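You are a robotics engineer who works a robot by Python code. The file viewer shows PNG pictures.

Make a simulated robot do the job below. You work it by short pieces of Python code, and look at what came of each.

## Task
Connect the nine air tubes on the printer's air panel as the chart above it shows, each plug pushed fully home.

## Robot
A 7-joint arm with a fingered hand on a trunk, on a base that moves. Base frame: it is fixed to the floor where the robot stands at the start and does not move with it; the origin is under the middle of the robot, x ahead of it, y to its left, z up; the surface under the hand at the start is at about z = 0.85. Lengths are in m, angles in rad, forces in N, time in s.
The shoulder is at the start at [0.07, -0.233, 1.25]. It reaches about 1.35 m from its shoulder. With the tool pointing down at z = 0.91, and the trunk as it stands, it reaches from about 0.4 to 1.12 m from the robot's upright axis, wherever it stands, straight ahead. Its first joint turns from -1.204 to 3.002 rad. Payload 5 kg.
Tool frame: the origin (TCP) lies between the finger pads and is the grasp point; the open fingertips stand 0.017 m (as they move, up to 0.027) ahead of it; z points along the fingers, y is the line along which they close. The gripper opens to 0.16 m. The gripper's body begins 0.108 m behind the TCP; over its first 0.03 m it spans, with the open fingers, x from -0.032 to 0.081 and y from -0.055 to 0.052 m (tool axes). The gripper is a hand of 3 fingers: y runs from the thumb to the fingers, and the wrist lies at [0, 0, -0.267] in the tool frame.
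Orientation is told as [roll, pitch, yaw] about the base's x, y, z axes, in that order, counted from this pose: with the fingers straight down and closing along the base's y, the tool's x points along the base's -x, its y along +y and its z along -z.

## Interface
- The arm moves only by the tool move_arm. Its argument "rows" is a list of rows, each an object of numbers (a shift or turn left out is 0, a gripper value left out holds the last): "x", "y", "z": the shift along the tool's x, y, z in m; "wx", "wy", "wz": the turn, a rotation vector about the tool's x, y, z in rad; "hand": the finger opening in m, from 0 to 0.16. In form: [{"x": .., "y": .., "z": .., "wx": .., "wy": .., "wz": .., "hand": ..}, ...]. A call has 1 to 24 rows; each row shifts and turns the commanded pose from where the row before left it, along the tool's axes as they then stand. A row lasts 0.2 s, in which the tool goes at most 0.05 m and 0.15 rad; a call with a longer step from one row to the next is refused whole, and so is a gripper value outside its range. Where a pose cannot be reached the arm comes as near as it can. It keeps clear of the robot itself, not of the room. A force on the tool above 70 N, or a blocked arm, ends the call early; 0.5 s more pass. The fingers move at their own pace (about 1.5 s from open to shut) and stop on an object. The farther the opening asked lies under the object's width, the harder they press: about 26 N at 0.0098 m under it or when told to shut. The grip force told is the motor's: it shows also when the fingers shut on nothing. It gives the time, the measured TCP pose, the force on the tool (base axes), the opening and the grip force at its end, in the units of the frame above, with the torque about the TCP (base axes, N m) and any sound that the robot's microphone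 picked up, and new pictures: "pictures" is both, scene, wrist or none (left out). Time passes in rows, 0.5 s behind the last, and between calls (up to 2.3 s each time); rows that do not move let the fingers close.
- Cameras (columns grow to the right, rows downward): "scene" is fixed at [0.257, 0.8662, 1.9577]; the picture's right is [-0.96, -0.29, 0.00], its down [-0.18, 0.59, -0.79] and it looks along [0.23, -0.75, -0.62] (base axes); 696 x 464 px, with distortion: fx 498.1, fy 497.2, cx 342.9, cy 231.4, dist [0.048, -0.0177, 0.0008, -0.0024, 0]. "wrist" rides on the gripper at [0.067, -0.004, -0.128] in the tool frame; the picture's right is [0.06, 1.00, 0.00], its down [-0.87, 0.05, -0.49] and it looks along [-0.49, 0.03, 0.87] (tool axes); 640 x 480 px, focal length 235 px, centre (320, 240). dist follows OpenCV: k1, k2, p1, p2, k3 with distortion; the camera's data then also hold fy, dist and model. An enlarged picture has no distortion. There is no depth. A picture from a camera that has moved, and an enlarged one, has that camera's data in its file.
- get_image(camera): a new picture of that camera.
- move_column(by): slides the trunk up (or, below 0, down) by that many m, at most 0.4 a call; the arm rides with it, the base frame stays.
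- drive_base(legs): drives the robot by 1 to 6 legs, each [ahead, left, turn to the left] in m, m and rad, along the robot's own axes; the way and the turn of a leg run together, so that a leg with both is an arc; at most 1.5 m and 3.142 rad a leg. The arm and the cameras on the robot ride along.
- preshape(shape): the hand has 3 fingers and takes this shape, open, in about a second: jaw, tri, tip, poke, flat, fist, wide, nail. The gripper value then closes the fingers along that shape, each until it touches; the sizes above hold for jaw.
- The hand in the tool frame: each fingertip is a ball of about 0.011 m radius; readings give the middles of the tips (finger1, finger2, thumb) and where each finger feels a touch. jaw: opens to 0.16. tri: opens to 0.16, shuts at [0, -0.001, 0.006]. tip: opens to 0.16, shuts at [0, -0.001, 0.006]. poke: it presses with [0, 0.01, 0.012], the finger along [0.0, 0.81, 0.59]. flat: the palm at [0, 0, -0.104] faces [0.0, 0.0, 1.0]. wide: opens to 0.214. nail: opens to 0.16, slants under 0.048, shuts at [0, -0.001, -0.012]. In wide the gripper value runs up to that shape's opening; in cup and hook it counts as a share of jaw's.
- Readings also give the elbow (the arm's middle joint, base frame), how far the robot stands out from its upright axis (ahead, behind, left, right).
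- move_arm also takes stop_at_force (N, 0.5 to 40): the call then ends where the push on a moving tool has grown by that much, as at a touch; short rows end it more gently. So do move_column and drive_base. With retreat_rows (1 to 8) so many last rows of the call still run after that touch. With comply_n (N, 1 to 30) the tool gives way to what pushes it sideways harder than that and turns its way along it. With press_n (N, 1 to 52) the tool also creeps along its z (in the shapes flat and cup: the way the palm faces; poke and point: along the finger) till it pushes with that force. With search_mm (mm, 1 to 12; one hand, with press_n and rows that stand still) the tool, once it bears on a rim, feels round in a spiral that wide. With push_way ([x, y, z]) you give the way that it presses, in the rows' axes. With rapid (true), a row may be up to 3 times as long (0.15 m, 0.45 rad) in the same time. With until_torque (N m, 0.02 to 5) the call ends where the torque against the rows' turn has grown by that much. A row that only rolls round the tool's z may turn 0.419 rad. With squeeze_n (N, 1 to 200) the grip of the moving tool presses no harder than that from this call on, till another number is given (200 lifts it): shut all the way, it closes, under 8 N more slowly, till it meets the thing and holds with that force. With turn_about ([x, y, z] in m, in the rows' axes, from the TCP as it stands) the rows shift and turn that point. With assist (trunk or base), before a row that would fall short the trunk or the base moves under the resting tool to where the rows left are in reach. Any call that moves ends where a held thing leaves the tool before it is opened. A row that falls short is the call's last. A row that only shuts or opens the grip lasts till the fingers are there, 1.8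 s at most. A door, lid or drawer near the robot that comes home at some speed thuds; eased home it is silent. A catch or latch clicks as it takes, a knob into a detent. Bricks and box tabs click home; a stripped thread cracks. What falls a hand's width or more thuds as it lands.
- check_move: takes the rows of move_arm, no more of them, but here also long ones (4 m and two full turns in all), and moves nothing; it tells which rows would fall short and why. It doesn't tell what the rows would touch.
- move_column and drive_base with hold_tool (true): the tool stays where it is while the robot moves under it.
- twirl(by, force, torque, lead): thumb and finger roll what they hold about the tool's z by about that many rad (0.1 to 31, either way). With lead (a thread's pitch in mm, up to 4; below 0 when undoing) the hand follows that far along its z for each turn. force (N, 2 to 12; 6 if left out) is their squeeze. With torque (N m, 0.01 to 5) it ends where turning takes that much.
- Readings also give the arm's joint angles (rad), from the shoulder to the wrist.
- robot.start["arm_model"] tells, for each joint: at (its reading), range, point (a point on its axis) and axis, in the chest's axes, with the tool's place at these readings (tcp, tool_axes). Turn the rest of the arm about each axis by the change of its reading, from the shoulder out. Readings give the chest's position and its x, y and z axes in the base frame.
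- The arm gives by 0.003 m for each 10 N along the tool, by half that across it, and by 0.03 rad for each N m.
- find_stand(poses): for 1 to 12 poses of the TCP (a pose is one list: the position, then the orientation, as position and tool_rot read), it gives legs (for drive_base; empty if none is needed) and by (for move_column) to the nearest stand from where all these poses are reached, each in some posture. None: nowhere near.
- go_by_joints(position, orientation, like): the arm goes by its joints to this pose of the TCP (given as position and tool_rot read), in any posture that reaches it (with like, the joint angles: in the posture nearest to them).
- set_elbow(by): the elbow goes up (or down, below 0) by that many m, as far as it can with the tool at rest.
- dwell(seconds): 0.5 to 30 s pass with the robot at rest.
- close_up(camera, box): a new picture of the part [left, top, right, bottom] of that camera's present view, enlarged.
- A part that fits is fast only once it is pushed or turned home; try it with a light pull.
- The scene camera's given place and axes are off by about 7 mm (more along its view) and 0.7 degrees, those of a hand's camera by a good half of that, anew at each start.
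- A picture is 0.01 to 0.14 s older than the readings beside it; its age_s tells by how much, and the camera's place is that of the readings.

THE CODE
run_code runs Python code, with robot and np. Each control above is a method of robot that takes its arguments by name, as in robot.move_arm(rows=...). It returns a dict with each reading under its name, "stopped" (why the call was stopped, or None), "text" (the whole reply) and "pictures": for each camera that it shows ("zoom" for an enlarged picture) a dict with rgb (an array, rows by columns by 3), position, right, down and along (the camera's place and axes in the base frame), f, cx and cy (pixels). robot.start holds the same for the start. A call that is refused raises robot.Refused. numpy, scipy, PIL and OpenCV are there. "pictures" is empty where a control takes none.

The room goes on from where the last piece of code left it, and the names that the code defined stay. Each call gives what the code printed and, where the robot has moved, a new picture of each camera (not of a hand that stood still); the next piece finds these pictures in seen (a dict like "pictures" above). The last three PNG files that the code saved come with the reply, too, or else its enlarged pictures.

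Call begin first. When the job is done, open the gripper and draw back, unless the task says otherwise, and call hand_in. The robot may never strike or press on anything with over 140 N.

Request:
begin()

```text
The code runs in /workdir/runs/start0.
clock: 0.0
position: [0.8015, 0.0206, 1.4406]
tool_rot: [0.0, 0.002, -0.001]
force: [0.0, -0.1, 0.2]
wrist_torque: [0.01, -0.02, 0.02]
finger_gap: 0.1597
grip_force: 0.1
shape: jaw
fingertips: [[0.0151, 0.0898, 0.0075], [-0.0152, 0.0895, 0.0067], [0.0002, -0.092, 0.0046]]
joint angles: [2.594, -0.099, -2.473, 1.1, -1.464, 1.307, 0.74]
elbow: [0.385, -0.1531, 1.7087]
trunk travel left (down, up): [-0.64, 0.3]
robot x, y, heading: [0.0004, -0.0023, -0.001]
stands out: [0.861, 0.28, 0.28, 0.31]
chest position: [0.0054, -0.0014, 1.25]
chest axes: [[1.0, 0.0, -0.0042], [0.0, 1.0, 0.0013], [0.0042, -0.0013, 1.0]]
at 0 s; pictures: scene, wrist
```

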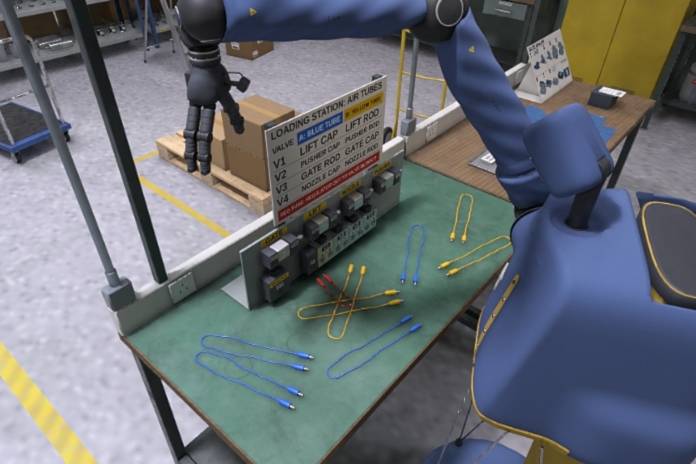

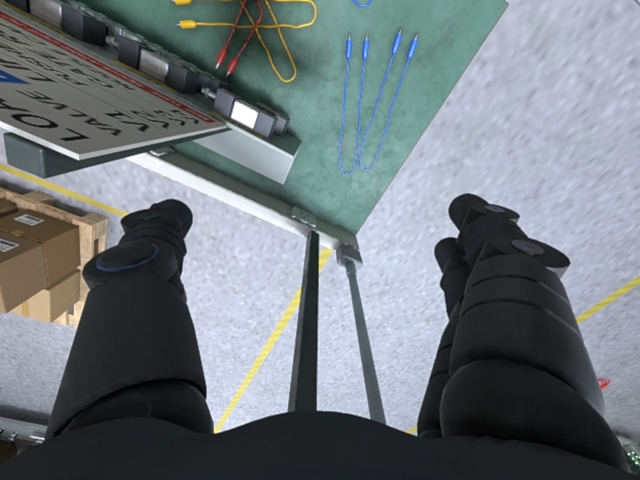

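```python
import json
print(robot.start.keys())
print(robot.start['arm_model'])
from PIL import Image
def save(p,name):
    Image.fromarray(p['rgb']).save(name)
for k,v in robot.start['pictures'].items():
    print(k,{a:b for a,b in v.items() if a!='rgb'})
r=robot.close_up(camera='scene',box=[250,70,410,230]); save(r['pictures']['zoom'],'a.png'); print(r['text'])
r=robot.close_up(camera='scene',box=[240,150,420,320]); save(r['pictures']['zoom'],'b.png')
r=robot.close_up(camera='scene',box=[180,180,530,430]); save(r['pictures']['zoom'],'c.png')
print({a:b for a,b in r['pictures']['zoom'].items() if a!='rgb'}, r['pictures']['zoom']['rgb'].shape)
```

```text
dict_keys(['stopped', 'text', 'clock', 'position', 'tool_rot', 'force', 'wrist_torque', 'finger_gap', 'grip_force', 'shape', 'fingertips', 'joint angles', 'elbow', 'trunk travel left (down, up)', 'robot x, y, heading', 'stands out', 'chest position', 'chest axes', 'pictures', 'arm_model'])
{'at': [2.59321, -0.09879, -2.47331, 1.09991, -1.46398, 1.30708, 0.73967], 'range': [[-1.15192, 2.96706], [-0.40143, 2.56563], [-2.56563, 2.56563], [0.03491, 2.51327], [-1.46608, 1.46608], [-2.00713, 2.00713], [-3.00197, 3.00197]], 'point': [[0.0647, -0.1437, 0.001], [0.0647, -0.2316, 0.0011], [0.1515, -0.2148, 0.1445], [0.3781, -0.1524, 0.4619], [0.7255, 0.0925, 0.4885], [0.787, 0.0253, 0.4645], [0.7874, 0.0252, 0.4095]], 'axis': [[0.0, -1.0, 0.0013], [0.8556, -0.0007, -0.5177], [0.5151, 0.0997, 0.8513], [-0.5703, 0.7814, 0.2535], [0.1687, -0.1907, 0.967], [0.7386, 0.6741, 0.004], [0.0073, -0.002, -1.0]], 'slides': [False, False, False, False, False, False, False], 'tcp': [0.7889, 0.0247, 0.1978], 'tool_axes': [[-1.0, -0.0002, -0.0073], [-0.0001, 1.0, -0.002], [0.0073, -0.002, -1.0]]}
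scene {'position': array([0.257 , 0.8662, 1.9577]), 'right': array([-0.9558, -0.294 ,  0.    ]), 'down': array([-0.1814,  0.5897, -0.787 ]), 'along': array([ 0.2313, -0.7522, -0.617 ]), 'f': 498.1, 'cx': 342.9, 'cy': 231.4, 'fy': 497.2, 'dist': array([ 0.048 , -0.0177,  0.0008, -0.0024,  0.    ]), 'model': 'radial', 'age_s': 0.026}
wrist {'position': array([0.735 , 0.0171, 1.5687]), 'right': array([-6.320e-02,  9.979e-01,  5.000e-04]), 'down': array([0.8697, 0.0549, 0.4905]), 'along': array([ 0.4895,  0.0315, -0.8714]), 'f': 234.9, 'cx': 320.0, 'cy': 240.0, 'age_s': 0.034}
2.88 times; it has an f, cx and cy of its own
{'position': array([0.257 , 0.8662, 1.9577]), 'right': array([-0.9558, -0.294 ,  0.    ]), 'down': array([-0.1814,  0.5897, -0.787 ]), 'along': array([ 0.2313, -0.7522, -0.617 ]), 'f': 919.9, 'cx': 325.1, 'cy': 95.0, 'age_s': 0.026} (460, 696, 3)
at 0 s; pictures: a.png, b.png, c.png
```

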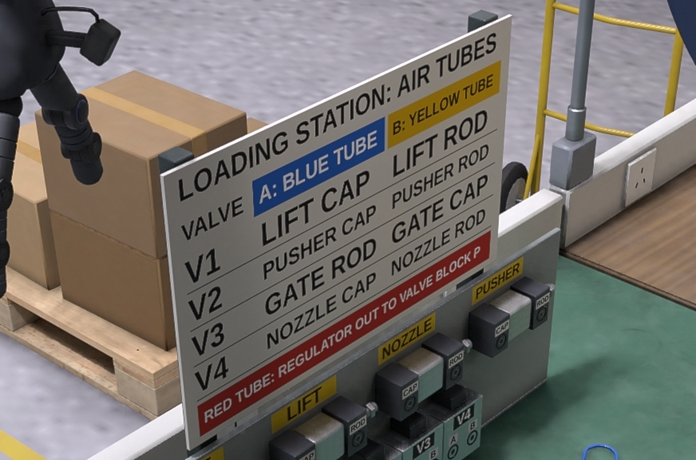

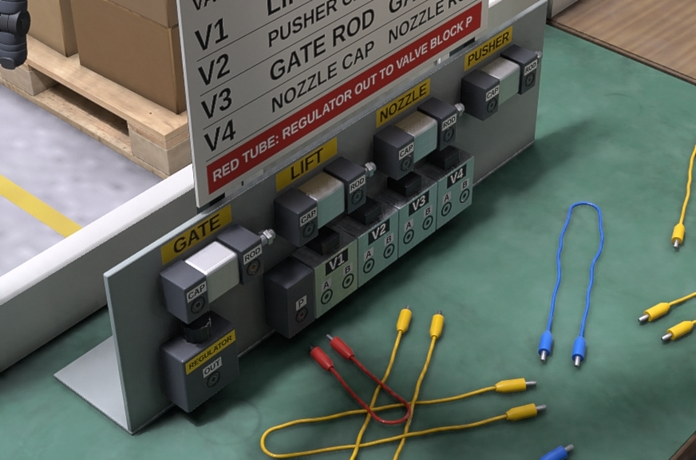

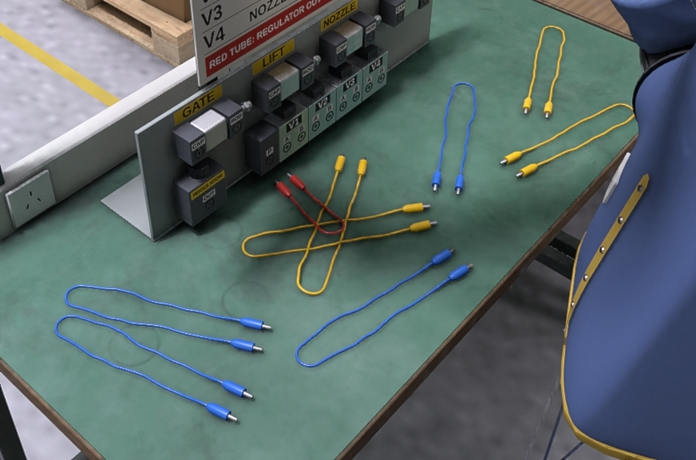

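```python
import cv2
from scipy.spatial.transform import Rotation as Rot
np.set_printoptions(precision=4,suppress=True,linewidth=150)
def ray(p,u,v):
    if 'dist' in p and p.get('dist') is not None:
        K=np.array([[p['f'],0,p['cx']],[0,p.get('fy',p['f']),p['cy']],[0,0,1]])
        x,y=cv2.undistortPoints(np.array([[[u,v]]],float),K,np.array(p['dist']))[0,0]
    else:
        x=(u-p['cx'])/p['f']; y=(v-p['cy'])/p.get('fy',p['f'])
    d=np.array(p['right'])*x+np.array(p['down'])*y+np.array(p['along'])
    return np.array(p['position']),d/np.linalg.norm(d)
def onz(p,u,v,z=0.85):
    o,d=ray(p,u,v); return o+d*(z-o[2])/d[2]
def proj(p,X):
    X=np.array(X)-p['position']; z=X@p['along']
    x=X@p['right']/z; y=X@p['down']/z
    if p.get('dist') is not None:
        k1,k2,p1,p2,k3=p['dist']; r2=x*x+y*y; k=1+k1*r2+k2*r2*r2+k3*r2**3
        x,y=x*k+2*p1*x*y+p2*(r2+2*x*x), y*k+p1*(r2+2*y*y)+2*p2*x*y
    return np.array([p['cx']+p['f']*x,p['cy']+p.get('fy',p['f'])*y])
def tri(obs):
    A=np.zeros((3,3));b=np.zeros(3)
    for p,u,v in obs:
        o,d=ray(p,u,v);M=np.eye(3)-np.outer(d,d);A+=M;b+=M@o
    X=np.linalg.solve(A,b)
    return X,[proj(p,X)-np.array([u,v]) for p,u,v in obs]
S0=robot.start['pictures']['scene'];W0=robot.start['pictures']['wrist']
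for n,(u,v) in dict(bench_backleft=(122,337),bench_front1=(330,462),bench_front2=(505,268),panelL=(251,309),panelR=(400,203),b1=(290,406),b2=(299,394),b3=(302,369),b4=(308,356),b5=(409,318),b6=(418,326),b7=(403,280),b8=(415,281),y1=(351,267),y2=(363,268),y3=(392,293),y4=(396,302),y5=(443,266),y6=(452,273),y7=(452,237),y8=(464,238),r1=(320,282),r2=(327,277)).items():
    print(n,onz(S0,u,v))
for n,(u,v) in dict(corner=(357,232),c2=(507,3),panelL=(300,143),b1=(413,48),b2=(397,43),b3=(366,48),b4=(349,48)).items():
    print(n,onz(W0,u,v))
print(tri([(S0,290,406),(W0,413,48)]),tri([(S0,308,356),(W0,349,48)]))
print('chart',tri([(S0,265,130),(W0,80,158)]),tri([(S0,276,226),(W0,227,127)]))
r=robot.close_up(camera='scene',box=[250,215,340,310]); save(r['pictures']['zoom'],'a.png'); print(r['text'])
r=robot.close_up(camera='scene',box=[290,250,410,345]); save(r['pictures']['zoom'],'b.png')
r=robot.close_up(camera='wrist',box=[140,0,440,200]); save(r['pictures']['zoom'],'c.png')
```

```text
bench_backleft [1.123  0.1578 0.85  ]
bench_front1 [0.4519 0.3292 0.85  ]
bench_front2 [ 0.1057 -0.4545  0.85  ]
panelL [ 0.8243 -0.0426  0.85  ]
panelR [ 0.5127 -0.7209  0.85  ]
b1 [0.5907 0.2253 0.85  ]
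b2 [0.5817 0.1873 0.85  ]
b3 [0.6015 0.1144 0.85  ]
b4 [0.601  0.0702 0.85  ]
b5 [ 0.3644 -0.1458  0.85  ]
b6 [ 0.3336 -0.1233  0.85  ]
b7 [ 0.4139 -0.2993  0.85  ]
b8 [ 0.3764 -0.3061  0.85  ]
y1 [ 0.5906 -0.3097  0.85  ]
y2 [ 0.5514 -0.3166  0.85  ]
y3 [ 0.4348 -0.2319  0.85  ]
y4 [ 0.4147 -0.1979  0.85  ]
y5 [ 0.3011 -0.4041  0.85  ]
y6 [ 0.2684 -0.3788  0.85  ]
y7 [ 0.2925 -0.5674  0.85  ]
y8 [ 0.2513 -0.5742  0.85  ]
r1 [ 0.665  -0.2125  0.85  ]
r2 [ 0.651 -0.241  0.85 ]
corner [1.0991 0.1683 0.85  ]
c2 [0.5044 0.4225 0.85  ]
panelL [ 0.8258 -0.0338  0.85  ]
b1 [0.5958 0.2328 0.85  ]
b2 [0.589  0.1922 0.85  ]
b3 [0.603  0.1199 0.85  ]
b4 [0.6055 0.0791 0.85  ]
(array([0.593 , 0.2296, 0.854 ]), [array([-1.5909,  0.3689]), array([-0.4383, -1.9417])]) (array([0.6028, 0.0765, 0.8553]), [array([-1.4968,  0.4546]), array([-0.7144, -2.0522])])
chart (array([ 0.7765, -0.1585,  1.3893]), [array([-0.8154,  0.5104]), array([-4.1493, -2.4176])]) (array([ 0.773 , -0.1522,  1.094 ]), [array([-1.2878,  0.3406]), array([-1.3974, -2.0419])])
4.84 times; it has an f, cx and cy of its own
at 0 s; pictures: a.png, b.png, c.png
```

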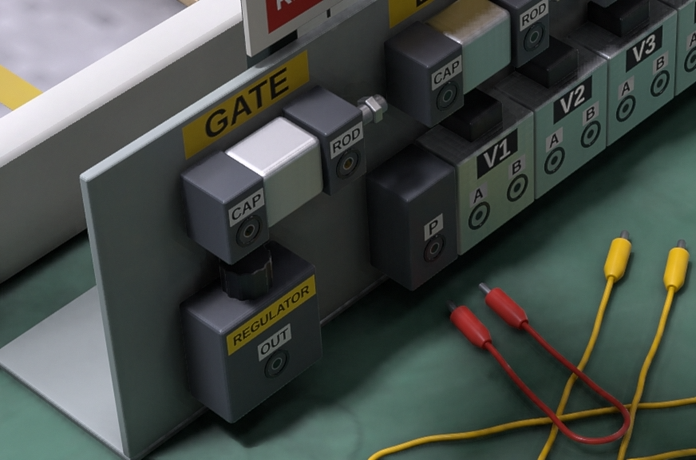

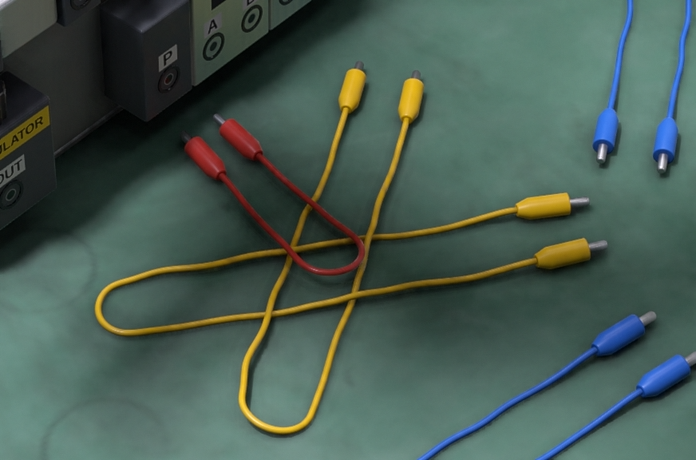

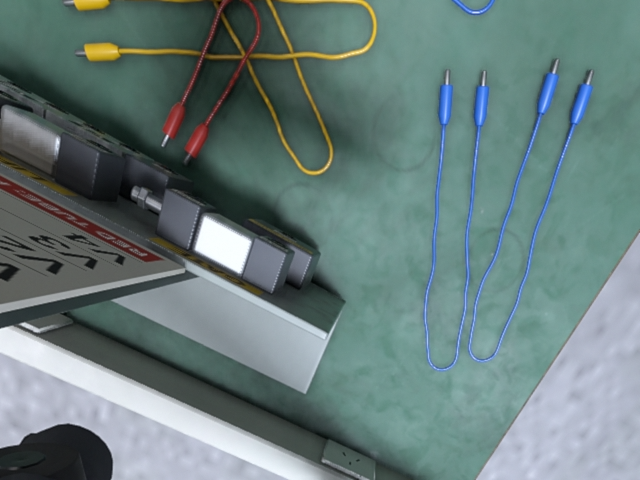

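```python
r=robot.drive_base(legs=[[-0.117,0.2,0],[0,0,-0.42]])
print(r['text'])
```

```text
clock: 3.1
position: [0.6224, -0.1104, 1.4392]
tool_rot: [0.0, 0.005, -0.426]
force: [0.7, 0.0, 0.0]
wrist_torque: [-0.03, 0.0, 0.04]
finger_gap: 0.1598
grip_force: 0.1
shape: jaw
fingertips: [[0.0151, 0.0895, 0.0062], [-0.0152, 0.0902, 0.0057], [0.0002, -0.092, 0.0046]]
joint angles: [2.592, -0.101, -2.475, 1.098, -1.464, 1.311, 0.738]
elbow: [0.1689, -0.1001, 1.7081]
trunk travel left (down, up): [-0.64, 0.3]
robot x, y, heading: [-0.1168, 0.201, -0.427]
stands out: [0.861, 0.28, 0.28, 0.31]
chest position: [-0.1118, 0.1974, 1.2487]
chest axes: [[0.9103, -0.414, -0.0044], [0.414, 0.9103, 0.0008], [0.0037, -0.0026, 1.0]]
at 3 s; pictures: scene, wrist
```

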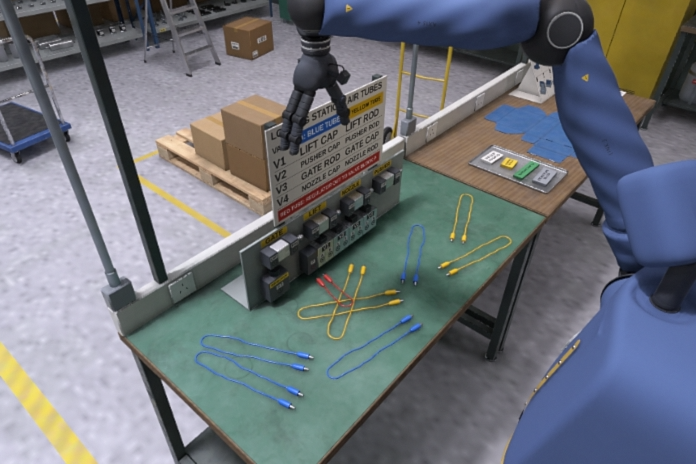

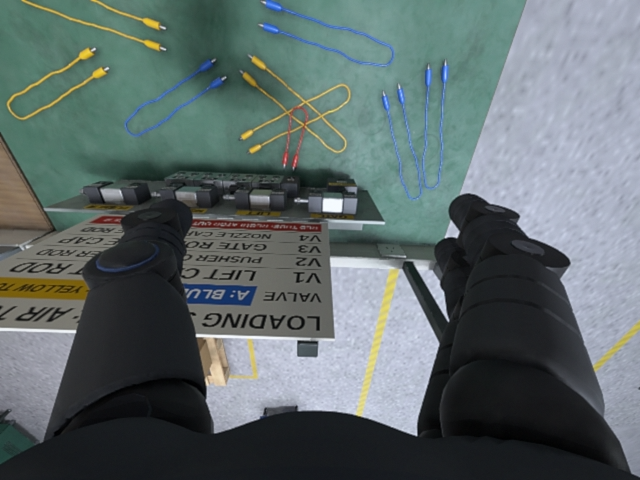

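```python
R0=np.diag([-1.,1,-1])
def rpy2R(r): return Rot.from_euler('xyz',r).as_matrix()@R0
def R2rpy(R): return Rot.from_matrix(R@R0).as_euler('xyz')
A=-0.42
N=np.array([np.cos(A),np.sin(A),0]);L=np.array([-np.sin(A),np.cos(A),0]);Z=np.array([0,0,1.])
def P(n,l,z): return n*N+l*L+z*Z
def toP(X): X=np.array(X); return np.array([X@N,X@L,X[2]])
def ori(yaw=0,tilt=0,roll=0):
    # yaw relative to panel normal, tilt: fingers lean forward, roll about forward axis
    return Rot.from_euler('z',A+yaw).as_matrix()@Rot.from_euler('x',roll).as_matrix()@Rot.from_euler('y',-tilt).as_matrix()@R0
ST={'r':r}
def upd(r):
    ST['r']=r; return r
def cur():
    r=ST['r']; return np.array(r['position']),rpy2R(r['tool_rot'])
def mkrows(p0,Ra,p1,Rb,step=0.04,astep=0.12,hand=None,nmin=1):
    rv=Rot.from_matrix(Ra.T@Rb).as_rotvec()
    n=int(max(nmin,np.ceil(np.linalg.norm(p1-p0)/step),np.ceil(np.linalg.norm(rv)/astep)))
    rows=[];R=Ra.copy();dR=Rot.from_rotvec(rv/n).as_matrix()
    for i in range(n):
        d=R.T@((p1-p0)/n)
        row=dict(x=float(d[0]),y=float(d[1]),z=float(d[2]),wx=float(rv[0]/n),wy=float(rv[1]/n),wz=float(rv[2]/n))
        if hand is not None: row['hand']=float(hand)
        rows.append(row);R=R@dR
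    return rows
def brief(r=None):
    r=r or ST['r']
    print('t',r['clock'],'P',toP(r['position']),'rot',np.array(r['tool_rot'])-[0,0,A],'F',toP(r['force']),'gap',r['finger_gap'],'grip',r['grip_force'],'q',r['joint angles'],'stop',r['stopped'])
def goto(p,R=None,step=0.04,astep=0.12,hand=None,show=True,**kw):
    p0,Ra=cur()
    if R is None: R=Ra
    rows=mkrows(p0,Ra,np.array(p),R,step,astep,hand)
    for i in range(0,len(rows),24):
        r=upd(robot.move_arm(rows=rows[i:i+24],**kw))
        if r['stopped']: break
    if show: brief()
    return r
AM=robot.start['arm_model']
q0=np.array(AM['at']);QR=np.array(AM['range']);JP=np.array(AM['point']);JA=np.array(AM['axis']);JA/=np.linalg.norm(JA,axis=1)[:,None]
def fk(q,full=False):
    R=np.eye(3);t=np.zeros(3);pts=[];axs=[]
    for i in range(7):
        pts.append(R@JP[i]+t);axs.append(R@JA[i])
        Ri=Rot.from_rotvec(JA[i]*(q[i]-q0[i])).as_matrix()
        t=t+R@(JP[i]-Ri@JP[i]);R=R@Ri
    p=R@np.array(AM['tcp'])+t;Rt=R@np.array(AM['tool_axes']).T
    if full: return p,Rt,np.array(pts),np.array(axs)
    return p,Rt
def chest(r=None):
    r=r or ST['r']; return np.array(r['chest position']),np.array(r['chest axes'])
c,Ca=chest();p,Rt=fk(r['joint angles'])
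print(c+Ca@p,c+Ca.T@p,r['position'],R2rpy(Ca@Rt))
print(toP(r['position']),toP([r['robot x, y, heading'][0],r['robot x, y, heading'][1],0]))
p0,Ra=cur()
print(robot.check_move(rows=mkrows(p0,Ra,P(0.55,-0.05,1.08),ori(0,0.5),step=0.2,astep=1))['text'])
W1=seen['wrist'];S1=seen['scene']
```

```text
[0.5948 0.5478 1.4487] [ 0.6178 -0.1062  1.4424] [0.6224, -0.1104, 1.4392] [-0.0034 -0.0088  0.4279]
[0.6133 0.153  1.4392] [-0.1886  0.1359  0.    ]
every row is in reach
fingertips at the last pose, as now bent (base frame): [[0.508, -0.182, 1.069], [0.532, -0.193, 1.083], [0.445, -0.353, 1.077]]
at 3 s; pictures: scene, wrist
```

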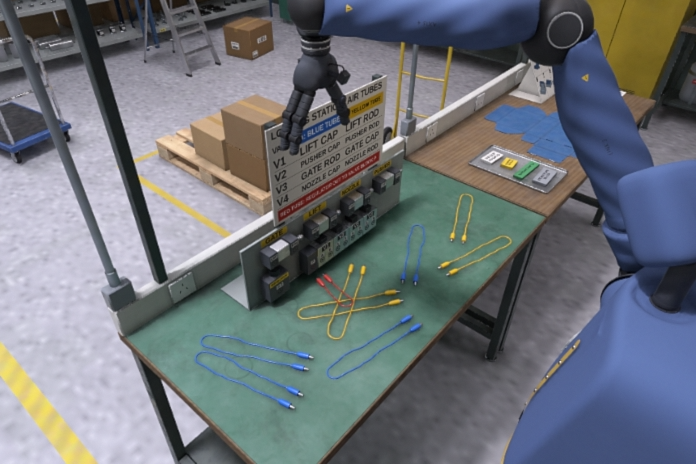

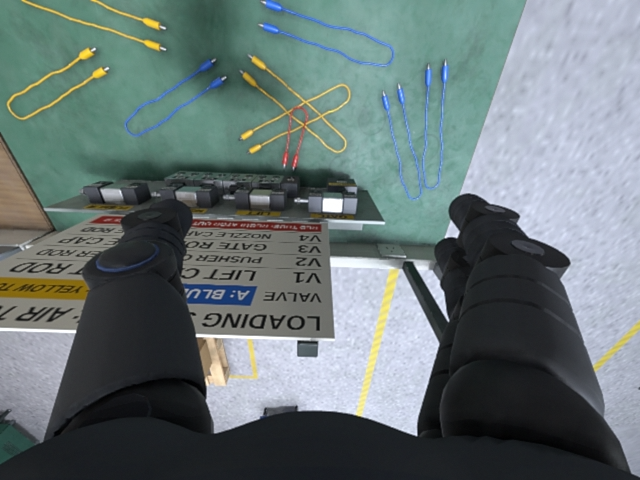

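```python
def chest(r=None):
    r=r or ST['r']; return np.array(r['chest position']),np.array(r['chest axes']).T
r=goto(P(0.55,-0.05,1.08),ori(0,0.5))
print(r['text'])
```

```text
t 6.6 P [ 0.5484 -0.0506  1.0774] rot [ 0.002 -0.5    0.001] F [-0.1614 -0.6196  1.1   ] gap 0.1598 grip 0.1 q [2.332, 0.649, -2.197, 2.211, -1.072, -0.103, 1.464] stop None
clock: 6.6
position: [0.4801, -0.2698, 1.0774]
tool_rot: [0.002, -0.5, -0.419]
force: [-0.4, -0.5, 1.1]
wrist_torque: [0.02, 0.01, -0.03]
finger_gap: 0.1598
grip_force: 0.1
shape: jaw
fingertips: [[0.0151, 0.0895, 0.0062], [-0.0152, 0.0902, 0.0057], [0.0002, -0.092, 0.0046]]
joint angles: [2.332, 0.649, -2.197, 2.211, -1.072, -0.103, 1.464]
elbow: [0.0423, -0.4729, 1.5535]
joints allow a turn about the tool's z of: [1.571, -4.538]
trunk travel left (down, up): [-0.64, 0.3]
robot x, y, heading: [-0.1168, 0.201, -0.425]
stands out: [0.77, 0.28, 0.28, 0.651]
chest position: [-0.1149, 0.1948, 1.25]
chest axes: [[0.9107, -0.413, -0.0038], [0.413, 0.9107, 0.0037], [0.0019, -0.005, 1.0]]
at 7 s; pictures: scene, wrist
```

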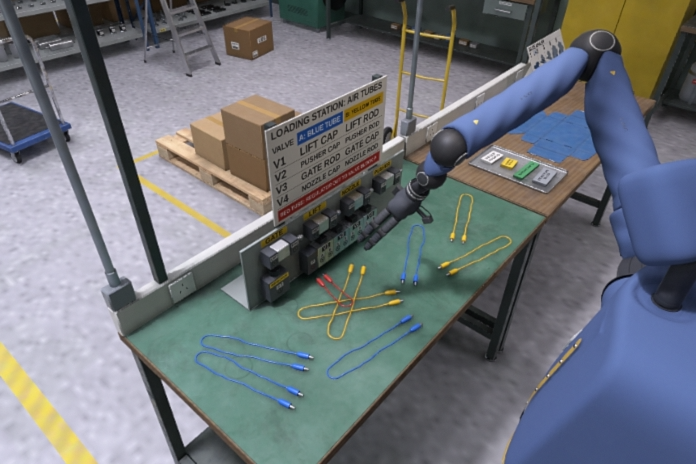

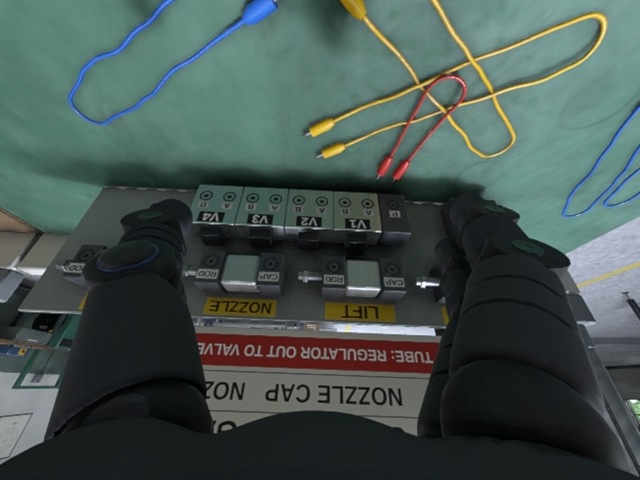

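```python
V={}
def zoom(box,name=None,cam='wrist',key=None,flip=False):
    r=robot.close_up(camera=cam,box=[int(round(b)) for b in box]);p=r['pictures']['zoom']
    p['tp'],p['tR']=cur()
    if name: Image.fromarray(p['rgb'][::-1,::-1] if flip else p['rgb']).save(name)
    if key: V[key]=p
    return p
def snap(cam='wrist',name=None,key=None):
    r=robot.get_image(camera=cam);p=r['pictures'][cam];p['tp'],p['tR']=cur()
    if name: save(p,name)
    if key: V[key]=p
    return p
r=goto(P(0.60,-0.03,0.98),ori(0,0.6))
p=snap(key='v1')
zoom([160,150,480,390],'a.png',key='v1z')
zoom([250,170,390,275],'b.png',key='v1zz')
print({a:b for a,b in p.items() if a!='rgb'})
print(p['tR'].T@(p['position']-p['tp']),p['tR'].T@p['right'],p['tR'].T@p['down'],p['tR'].T@p['along'])
print(r['text'])
```

```text
t 8.2 P [ 0.6006 -0.0289  0.9832] rot [-0.002 -0.603 -0.002] F [0.0195 0.4468 0.6   ] gap 0.1598 grip 0.1 q [2.112, 0.604, -2.183, 2.147, -1.031, -0.384, 1.445] stop None
{'position': array([ 0.419 , -0.2228,  1.0501]), 'right': array([ 0.3614,  0.9317, -0.0369]), 'down': array([ 0.4214, -0.1279,  0.8978]), 'along': array([ 0.8317, -0.3401, -0.4389]), 'f': 234.9, 'cx': 320.0, 'cy': 240.0, 'age_s': 0.045, 'tp': array([ 0.5366, -0.2713,  0.9832]), 'tR': array([[-0.7514,  0.4106,  0.5165],
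       [ 0.3374,  0.9118, -0.2341],
       [-0.5671, -0.0016, -0.8236]])}
[ 0.0668 -0.0042 -0.1272] [ 0.0637  0.998  -0.001 ] [-0.8689  0.0549 -0.4918] [-0.4907  0.0321  0.8707]
clock: 8.2
position: [0.5366, -0.2713, 0.9832]
tool_rot: [-0.002, -0.603, -0.422]
force: [0.2, 0.4, 0.6]
wrist_torque: [0.03, 0.02, 0.01]
finger_gap: 0.1598
grip_force: 0.1
shape: jaw
fingertips: [[0.0151, 0.0895, 0.0062], [-0.0152, 0.0902, 0.0057], [0.0002, -0.092, 0.0046]]
joint angles: [2.112, 0.604, -2.183, 2.147, -1.031, -0.384, 1.445]
elbow: [0.1148, -0.4818, 1.4783]
joints allow a turn about the tool's z of: [1.571, -4.538]
trunk travel left (down, up): [-0.64, 0.3]
robot x, y, heading: [-0.1167, 0.201, -0.425]
stands out: [0.822, 0.28, 0.28, 0.628]
chest position: [-0.1145, 0.1964, 1.2503]
chest axes: [[0.9108, -0.4128, -0.0044], [0.4128, 0.9108, 0.0036], [0.0025, -0.0051, 1.0]]
at 8 s; pictures: scene, wrist, a.png, b.png
```

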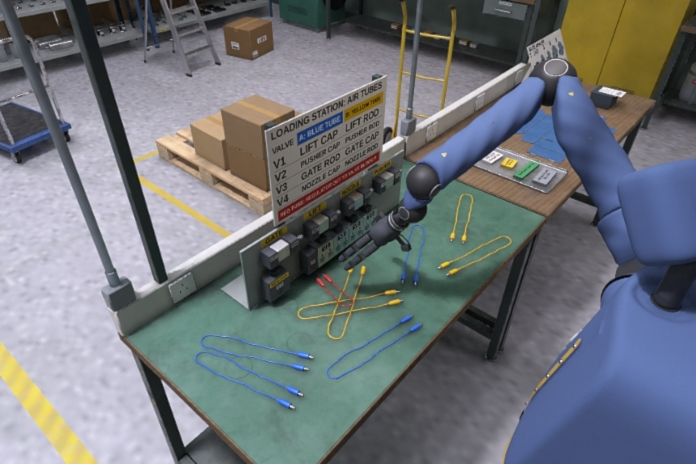

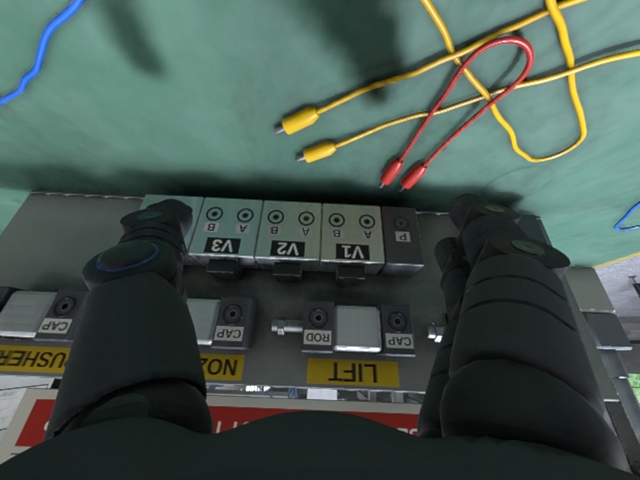

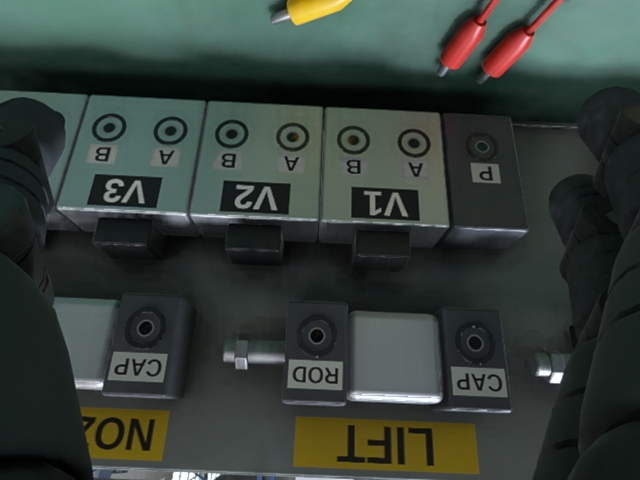

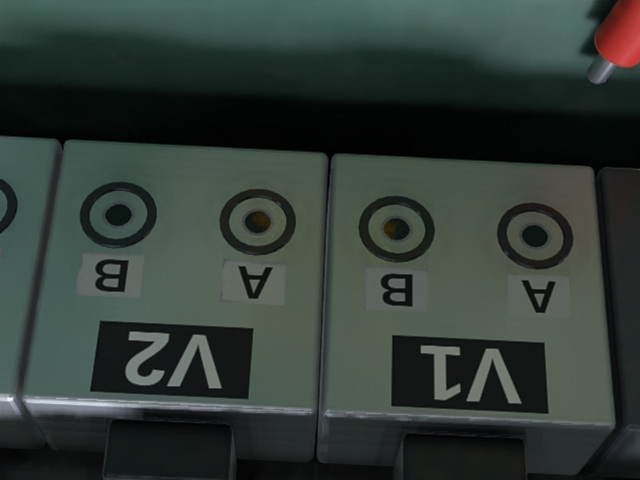

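```python
r=goto(P(0.60,-0.20,1.03),ori(0,0.6))
p=snap(key='v2',name='a.png')
r=goto(P(0.60,0.17,1.03),ori(0,0.6))
p=snap(key='v3',name='b.png')
```

```text
t 10.4 P [ 0.5985 -0.2003  1.0295] rot [ 0.002 -0.601 -0.002] F [-0.3049  0.1924  0.3   ] gap 0.1598 grip 0.2 q [2.187, 0.969, -2.169, 2.142, -1.054, -0.3, 1.084] stop None
t 13.5 P [0.6043 0.1744 1.0323] rot [ 0.002 -0.598  0.007] F [-0.4681  0.5576  0.3   ] gap 0.1598 grip 0.1 q [2.093, 0.26, -2.0, 1.991, -1.178, -0.251, 1.686] stop None
at 13 s; pictures: scene, wrist, a.png, b.png
```

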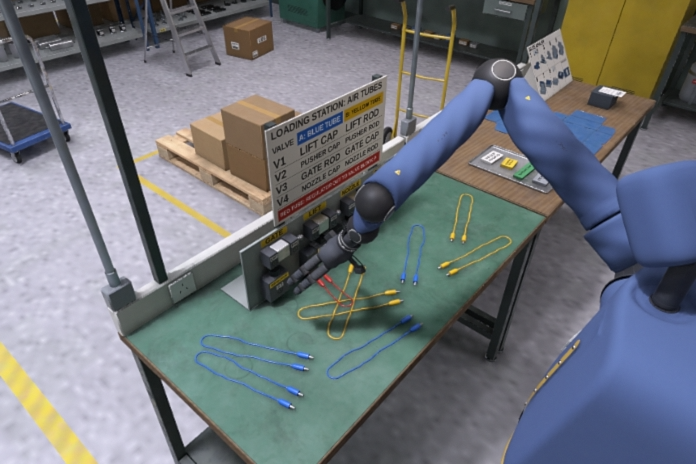

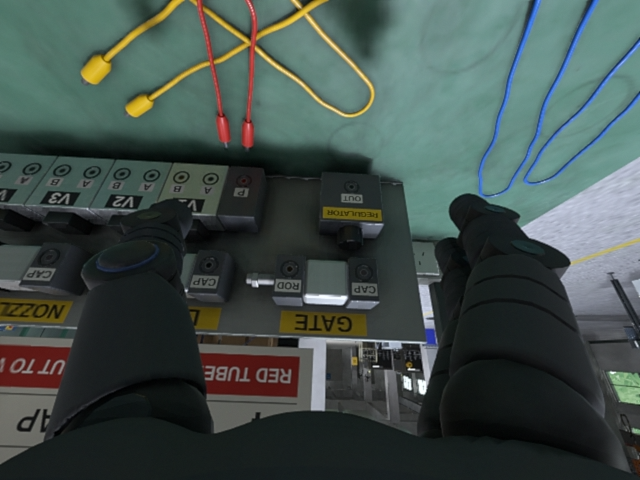

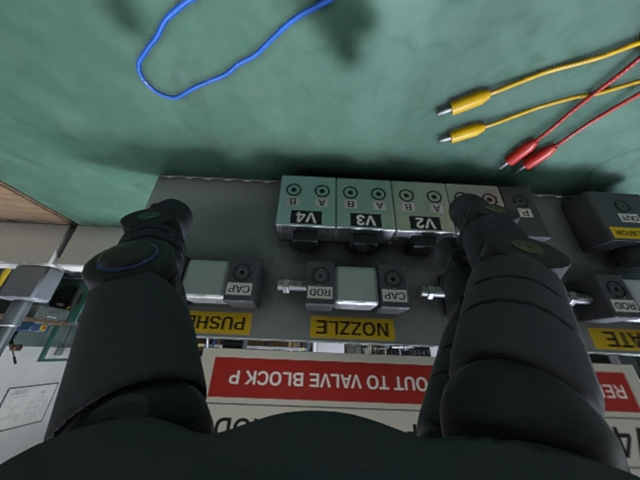

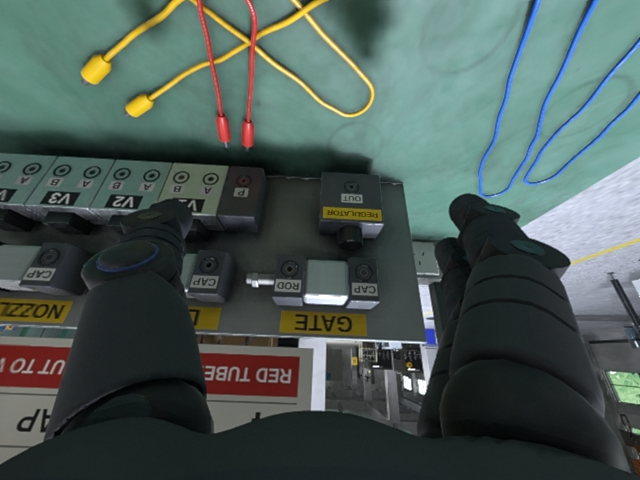

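```python
v1,v2,v3=V['v1'],V['v2'],V['v3']
for n,o in dict(V2B=[(v1,276,217),(v2,406,195),(v3,122,173.5)],V2A=[(v1,306,218.5),(v2,434,196.5),(v3,151.5,175.5)],V3A=[(v1,245,215.5),(v2,378.5,193.5),(v3,92.5,172)],P=[(v1,401,223.5),(v2,521,200.5),(v3,245,181)],LC=[(v1,397,321),(v3,209,264)],NC=[(v1,233,313.5),(v2,393,278),(v3,49,256)],red1=[(v1,381,187),(v2,500,169),(v3,226,148)],y=[(v1,276,131),(v2,438,113)]).items():
    X,e=tri(o);print(n,toP(X),np.round(e,1).tolist())
def onn(p,u,v,n):
    o,d=ray(p,u,v); return o+d*(n-o@N)/(d@N)
r=upd(robot.preshape(shape='tip'));r=upd(robot.move_arm(rows=[dict(hand=0.02)]));print(r['fingertips'],r['finger_gap'])
snap(name='a.png')
u,v=proj(S1,r['position']);zoom([u-50,v-60,u+70,v+30],'b.png',cam='scene')
```

```text
V2B [ 0.7261 -0.0799  0.8979] [[0.4, -0.2], [-0.4, 0.8], [-0.4, -0.6]]
V2A [ 0.7251 -0.0422  0.8984] [[0.7, -0.0], [-0.6, 0.8], [-0.5, -0.9]]
V3A [ 0.7266 -0.1177  0.8979] [[1.0, -0.2], [-0.6, 0.9], [-0.9, -0.8]]
P [0.724  0.0776 0.8981] [[1.1, -0.2], [-1.2, 1.2], [-0.5, -1.0]]
LC [0.7259 0.0592 1.0152] [[0.1, -0.3], [-0.1, 0.3]]
NC [ 0.7264 -0.1097  1.0149] [[0.8, -0.5], [-0.3, 0.5], [-0.7, -0.2]]
red1 [0.7083 0.0497 0.8573] [[0.2, 1.0], [-0.6, 0.5], [-0.1, -1.6]]
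y [ 0.6339 -0.0745  0.8565] [[-0.1, -0.2], [-0.1, 0.2]]
[[0.0144, 0.0202, 0.0056], [-0.0149, 0.0195, 0.0058], [0.0, -0.022, 0.0058]] 0.0205
at 18 s; pictures: scene, wrist, a.png, b.png
```

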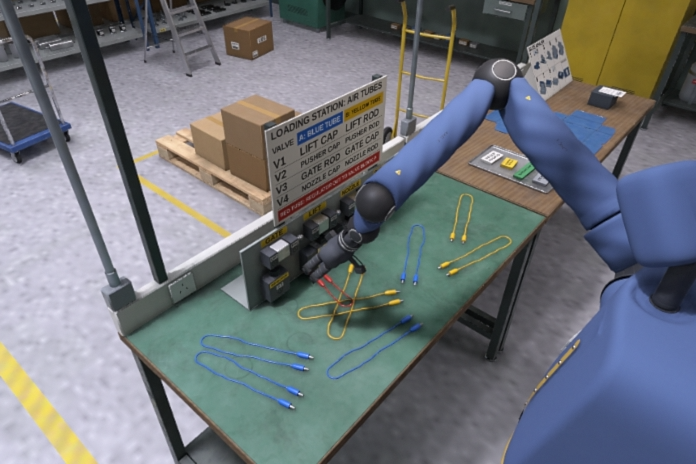

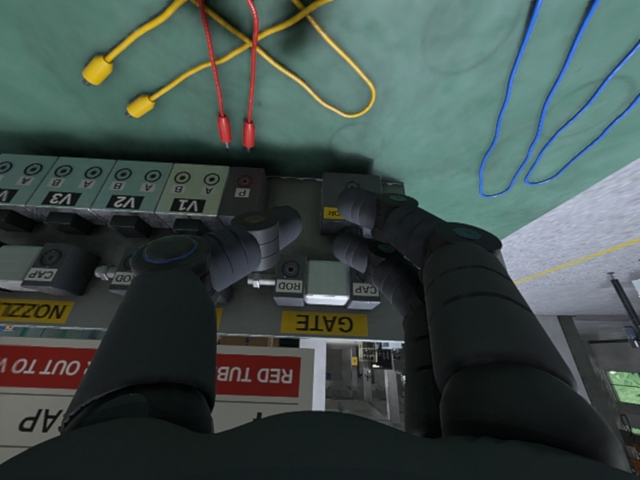

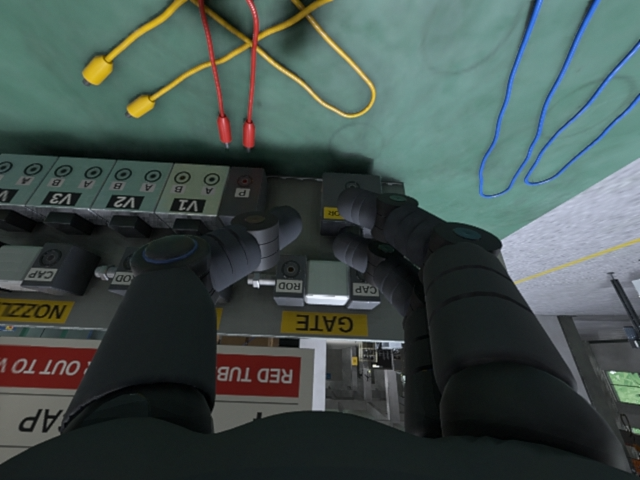

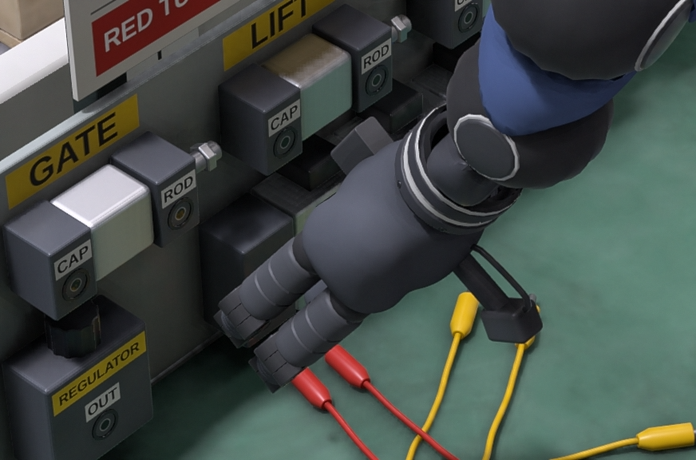

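```python
r=goto(P(0.55,0.2,1.12),ori(-1.2,0.0))
ims=[];ims2=[]
for sh in ['jaw','tri','nail']:
    r=upd(robot.preshape(shape=sh));r=upd(robot.move_arm(rows=[dict(hand=0.016)]));print(sh,r['fingertips'],r['finger_gap'])
    ims.append(zoom([200,150,440,330])['rgb'])
    u,v=proj(S1,r['position']);ims2.append(zoom([u-45,v-60,u+45,v+15],cam='scene')['rgb'])
Image.fromarray(np.hstack(ims)).save('a.png');Image.fromarray(np.hstack(ims2)).save('b.png')
```

```text
t 20.8 P [0.5478 0.1985 1.1183] rot [ 0.003 -0.003 -1.205] F [0.8723 0.4991 0.2   ] gap 0.0205 grip 0.0 q [2.21, 0.199, -1.986, 1.698, -1.22, 0.576, 2.669] stop None
jaw [[0.0146, 0.0168, 0.0059], [-0.0139, 0.0169, 0.0061], [0.0, -0.0186, 0.0049]] 0.0146
tri [[0.015, 0.0159, 0.0052], [-0.0155, 0.0166, 0.0065], [0.0006, -0.0182, 0.0045]] 0.0164
nail [[0.0154, 0.017, -0.0125], [-0.0147, 0.0173, -0.0124], [0.0003, -0.0217, -0.0148]] 0.0162
at 33 s; pictures: scene, wrist, a.png
```

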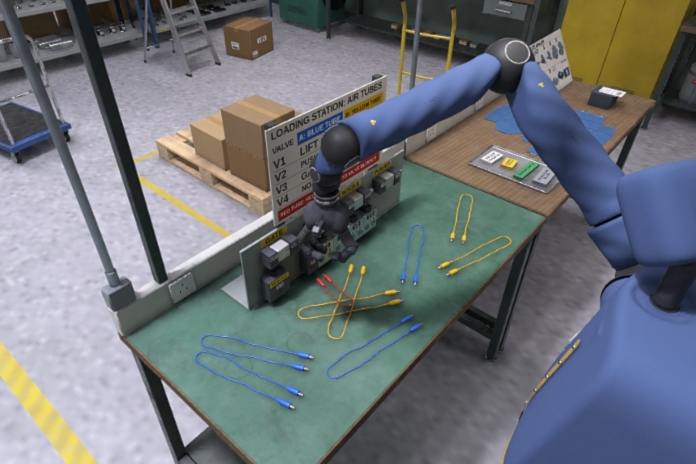

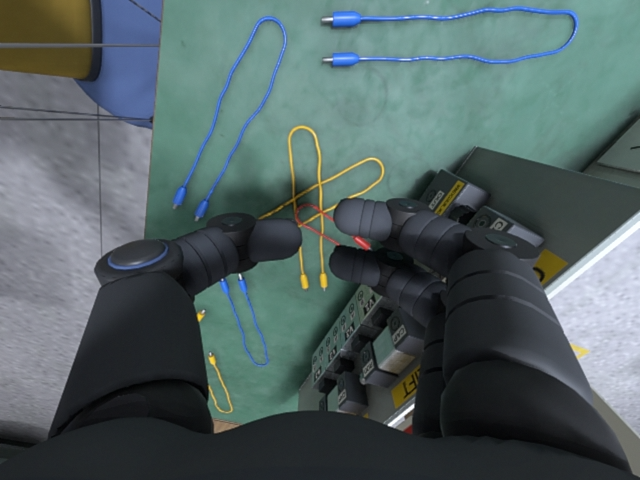

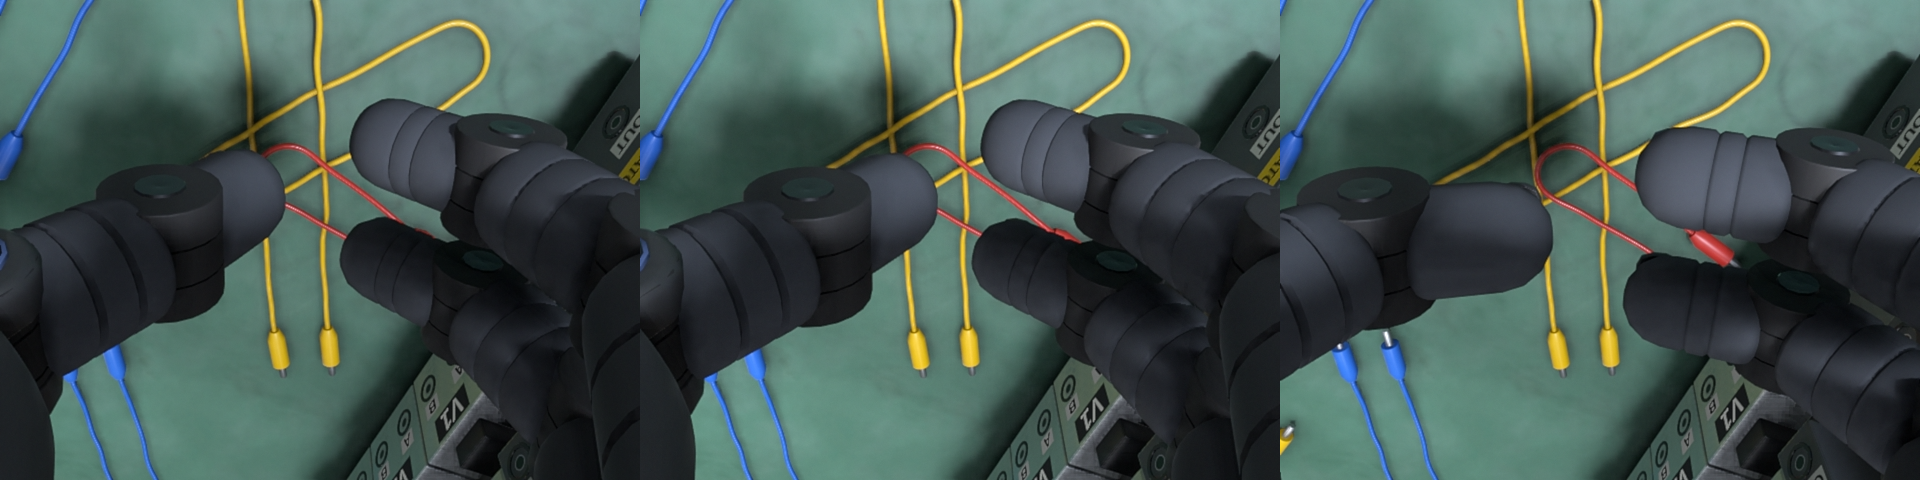

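View /workdir/runs/start0/b.png

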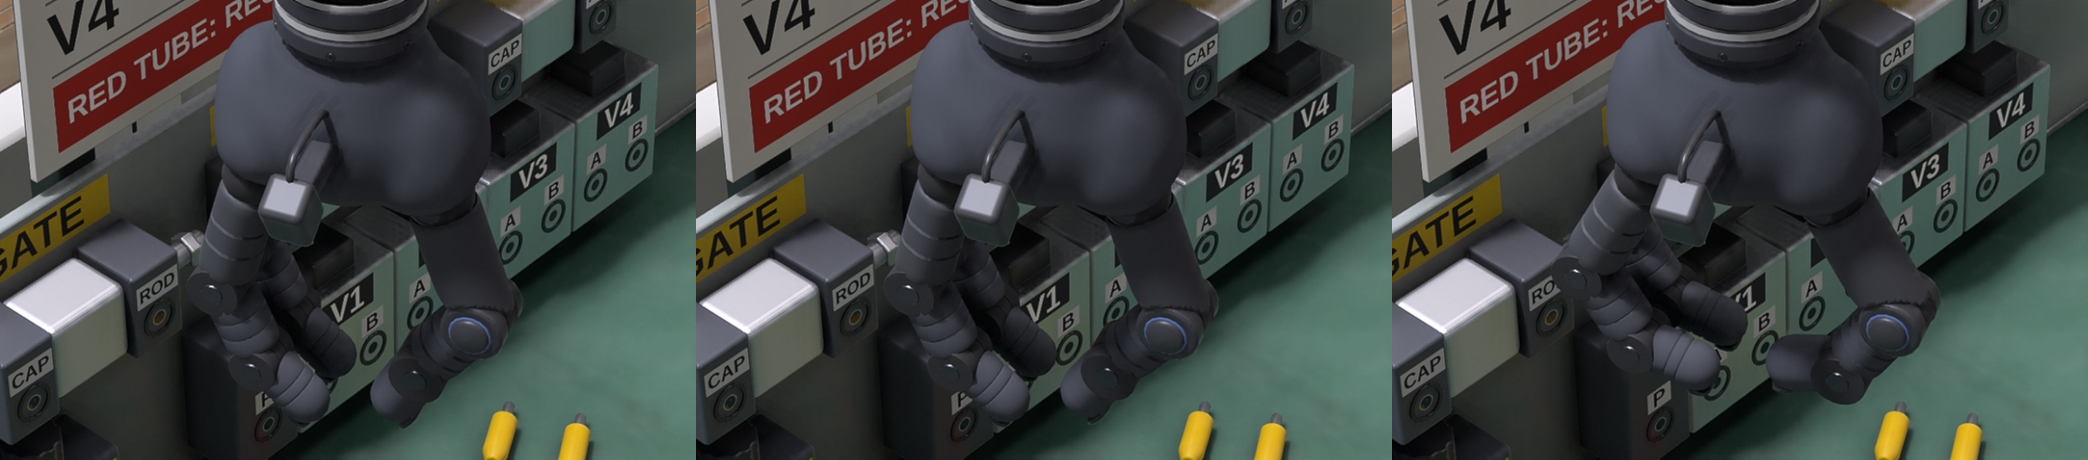

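```python
r=upd(robot.preshape(shape='jaw'))
r=goto(P(0.64,0.03,0.95),ori(0,0))
p=snap(key='v4')
X=P(0.69,0.05,0.857);u,v=proj(p,X);print(u,v)
zoom([u-60,v-45,u+60,v+45],'a.png',key='v4z')
X=P(0.62,-0.06,0.857);u,v=proj(p,X);print(u,v)
zoom([u-60,v-45,u+60,v+45],'b.png',key='v4zz')
```

```text
t 36.4 P [0.6388 0.028  0.9465] rot [-0.002  0.009  0.004] F [0.2934 0.5691 0.4   ] gap 0.1597 grip 0.0 q [2.037, 0.363, -2.196, 1.635, -1.105, 0.405, 1.218] stop None
336.34794483425577 239.02905622909947
223.0282192831879 163.9038046817082
at 36 s; pictures: scene, wrist, a.png, b.png
```

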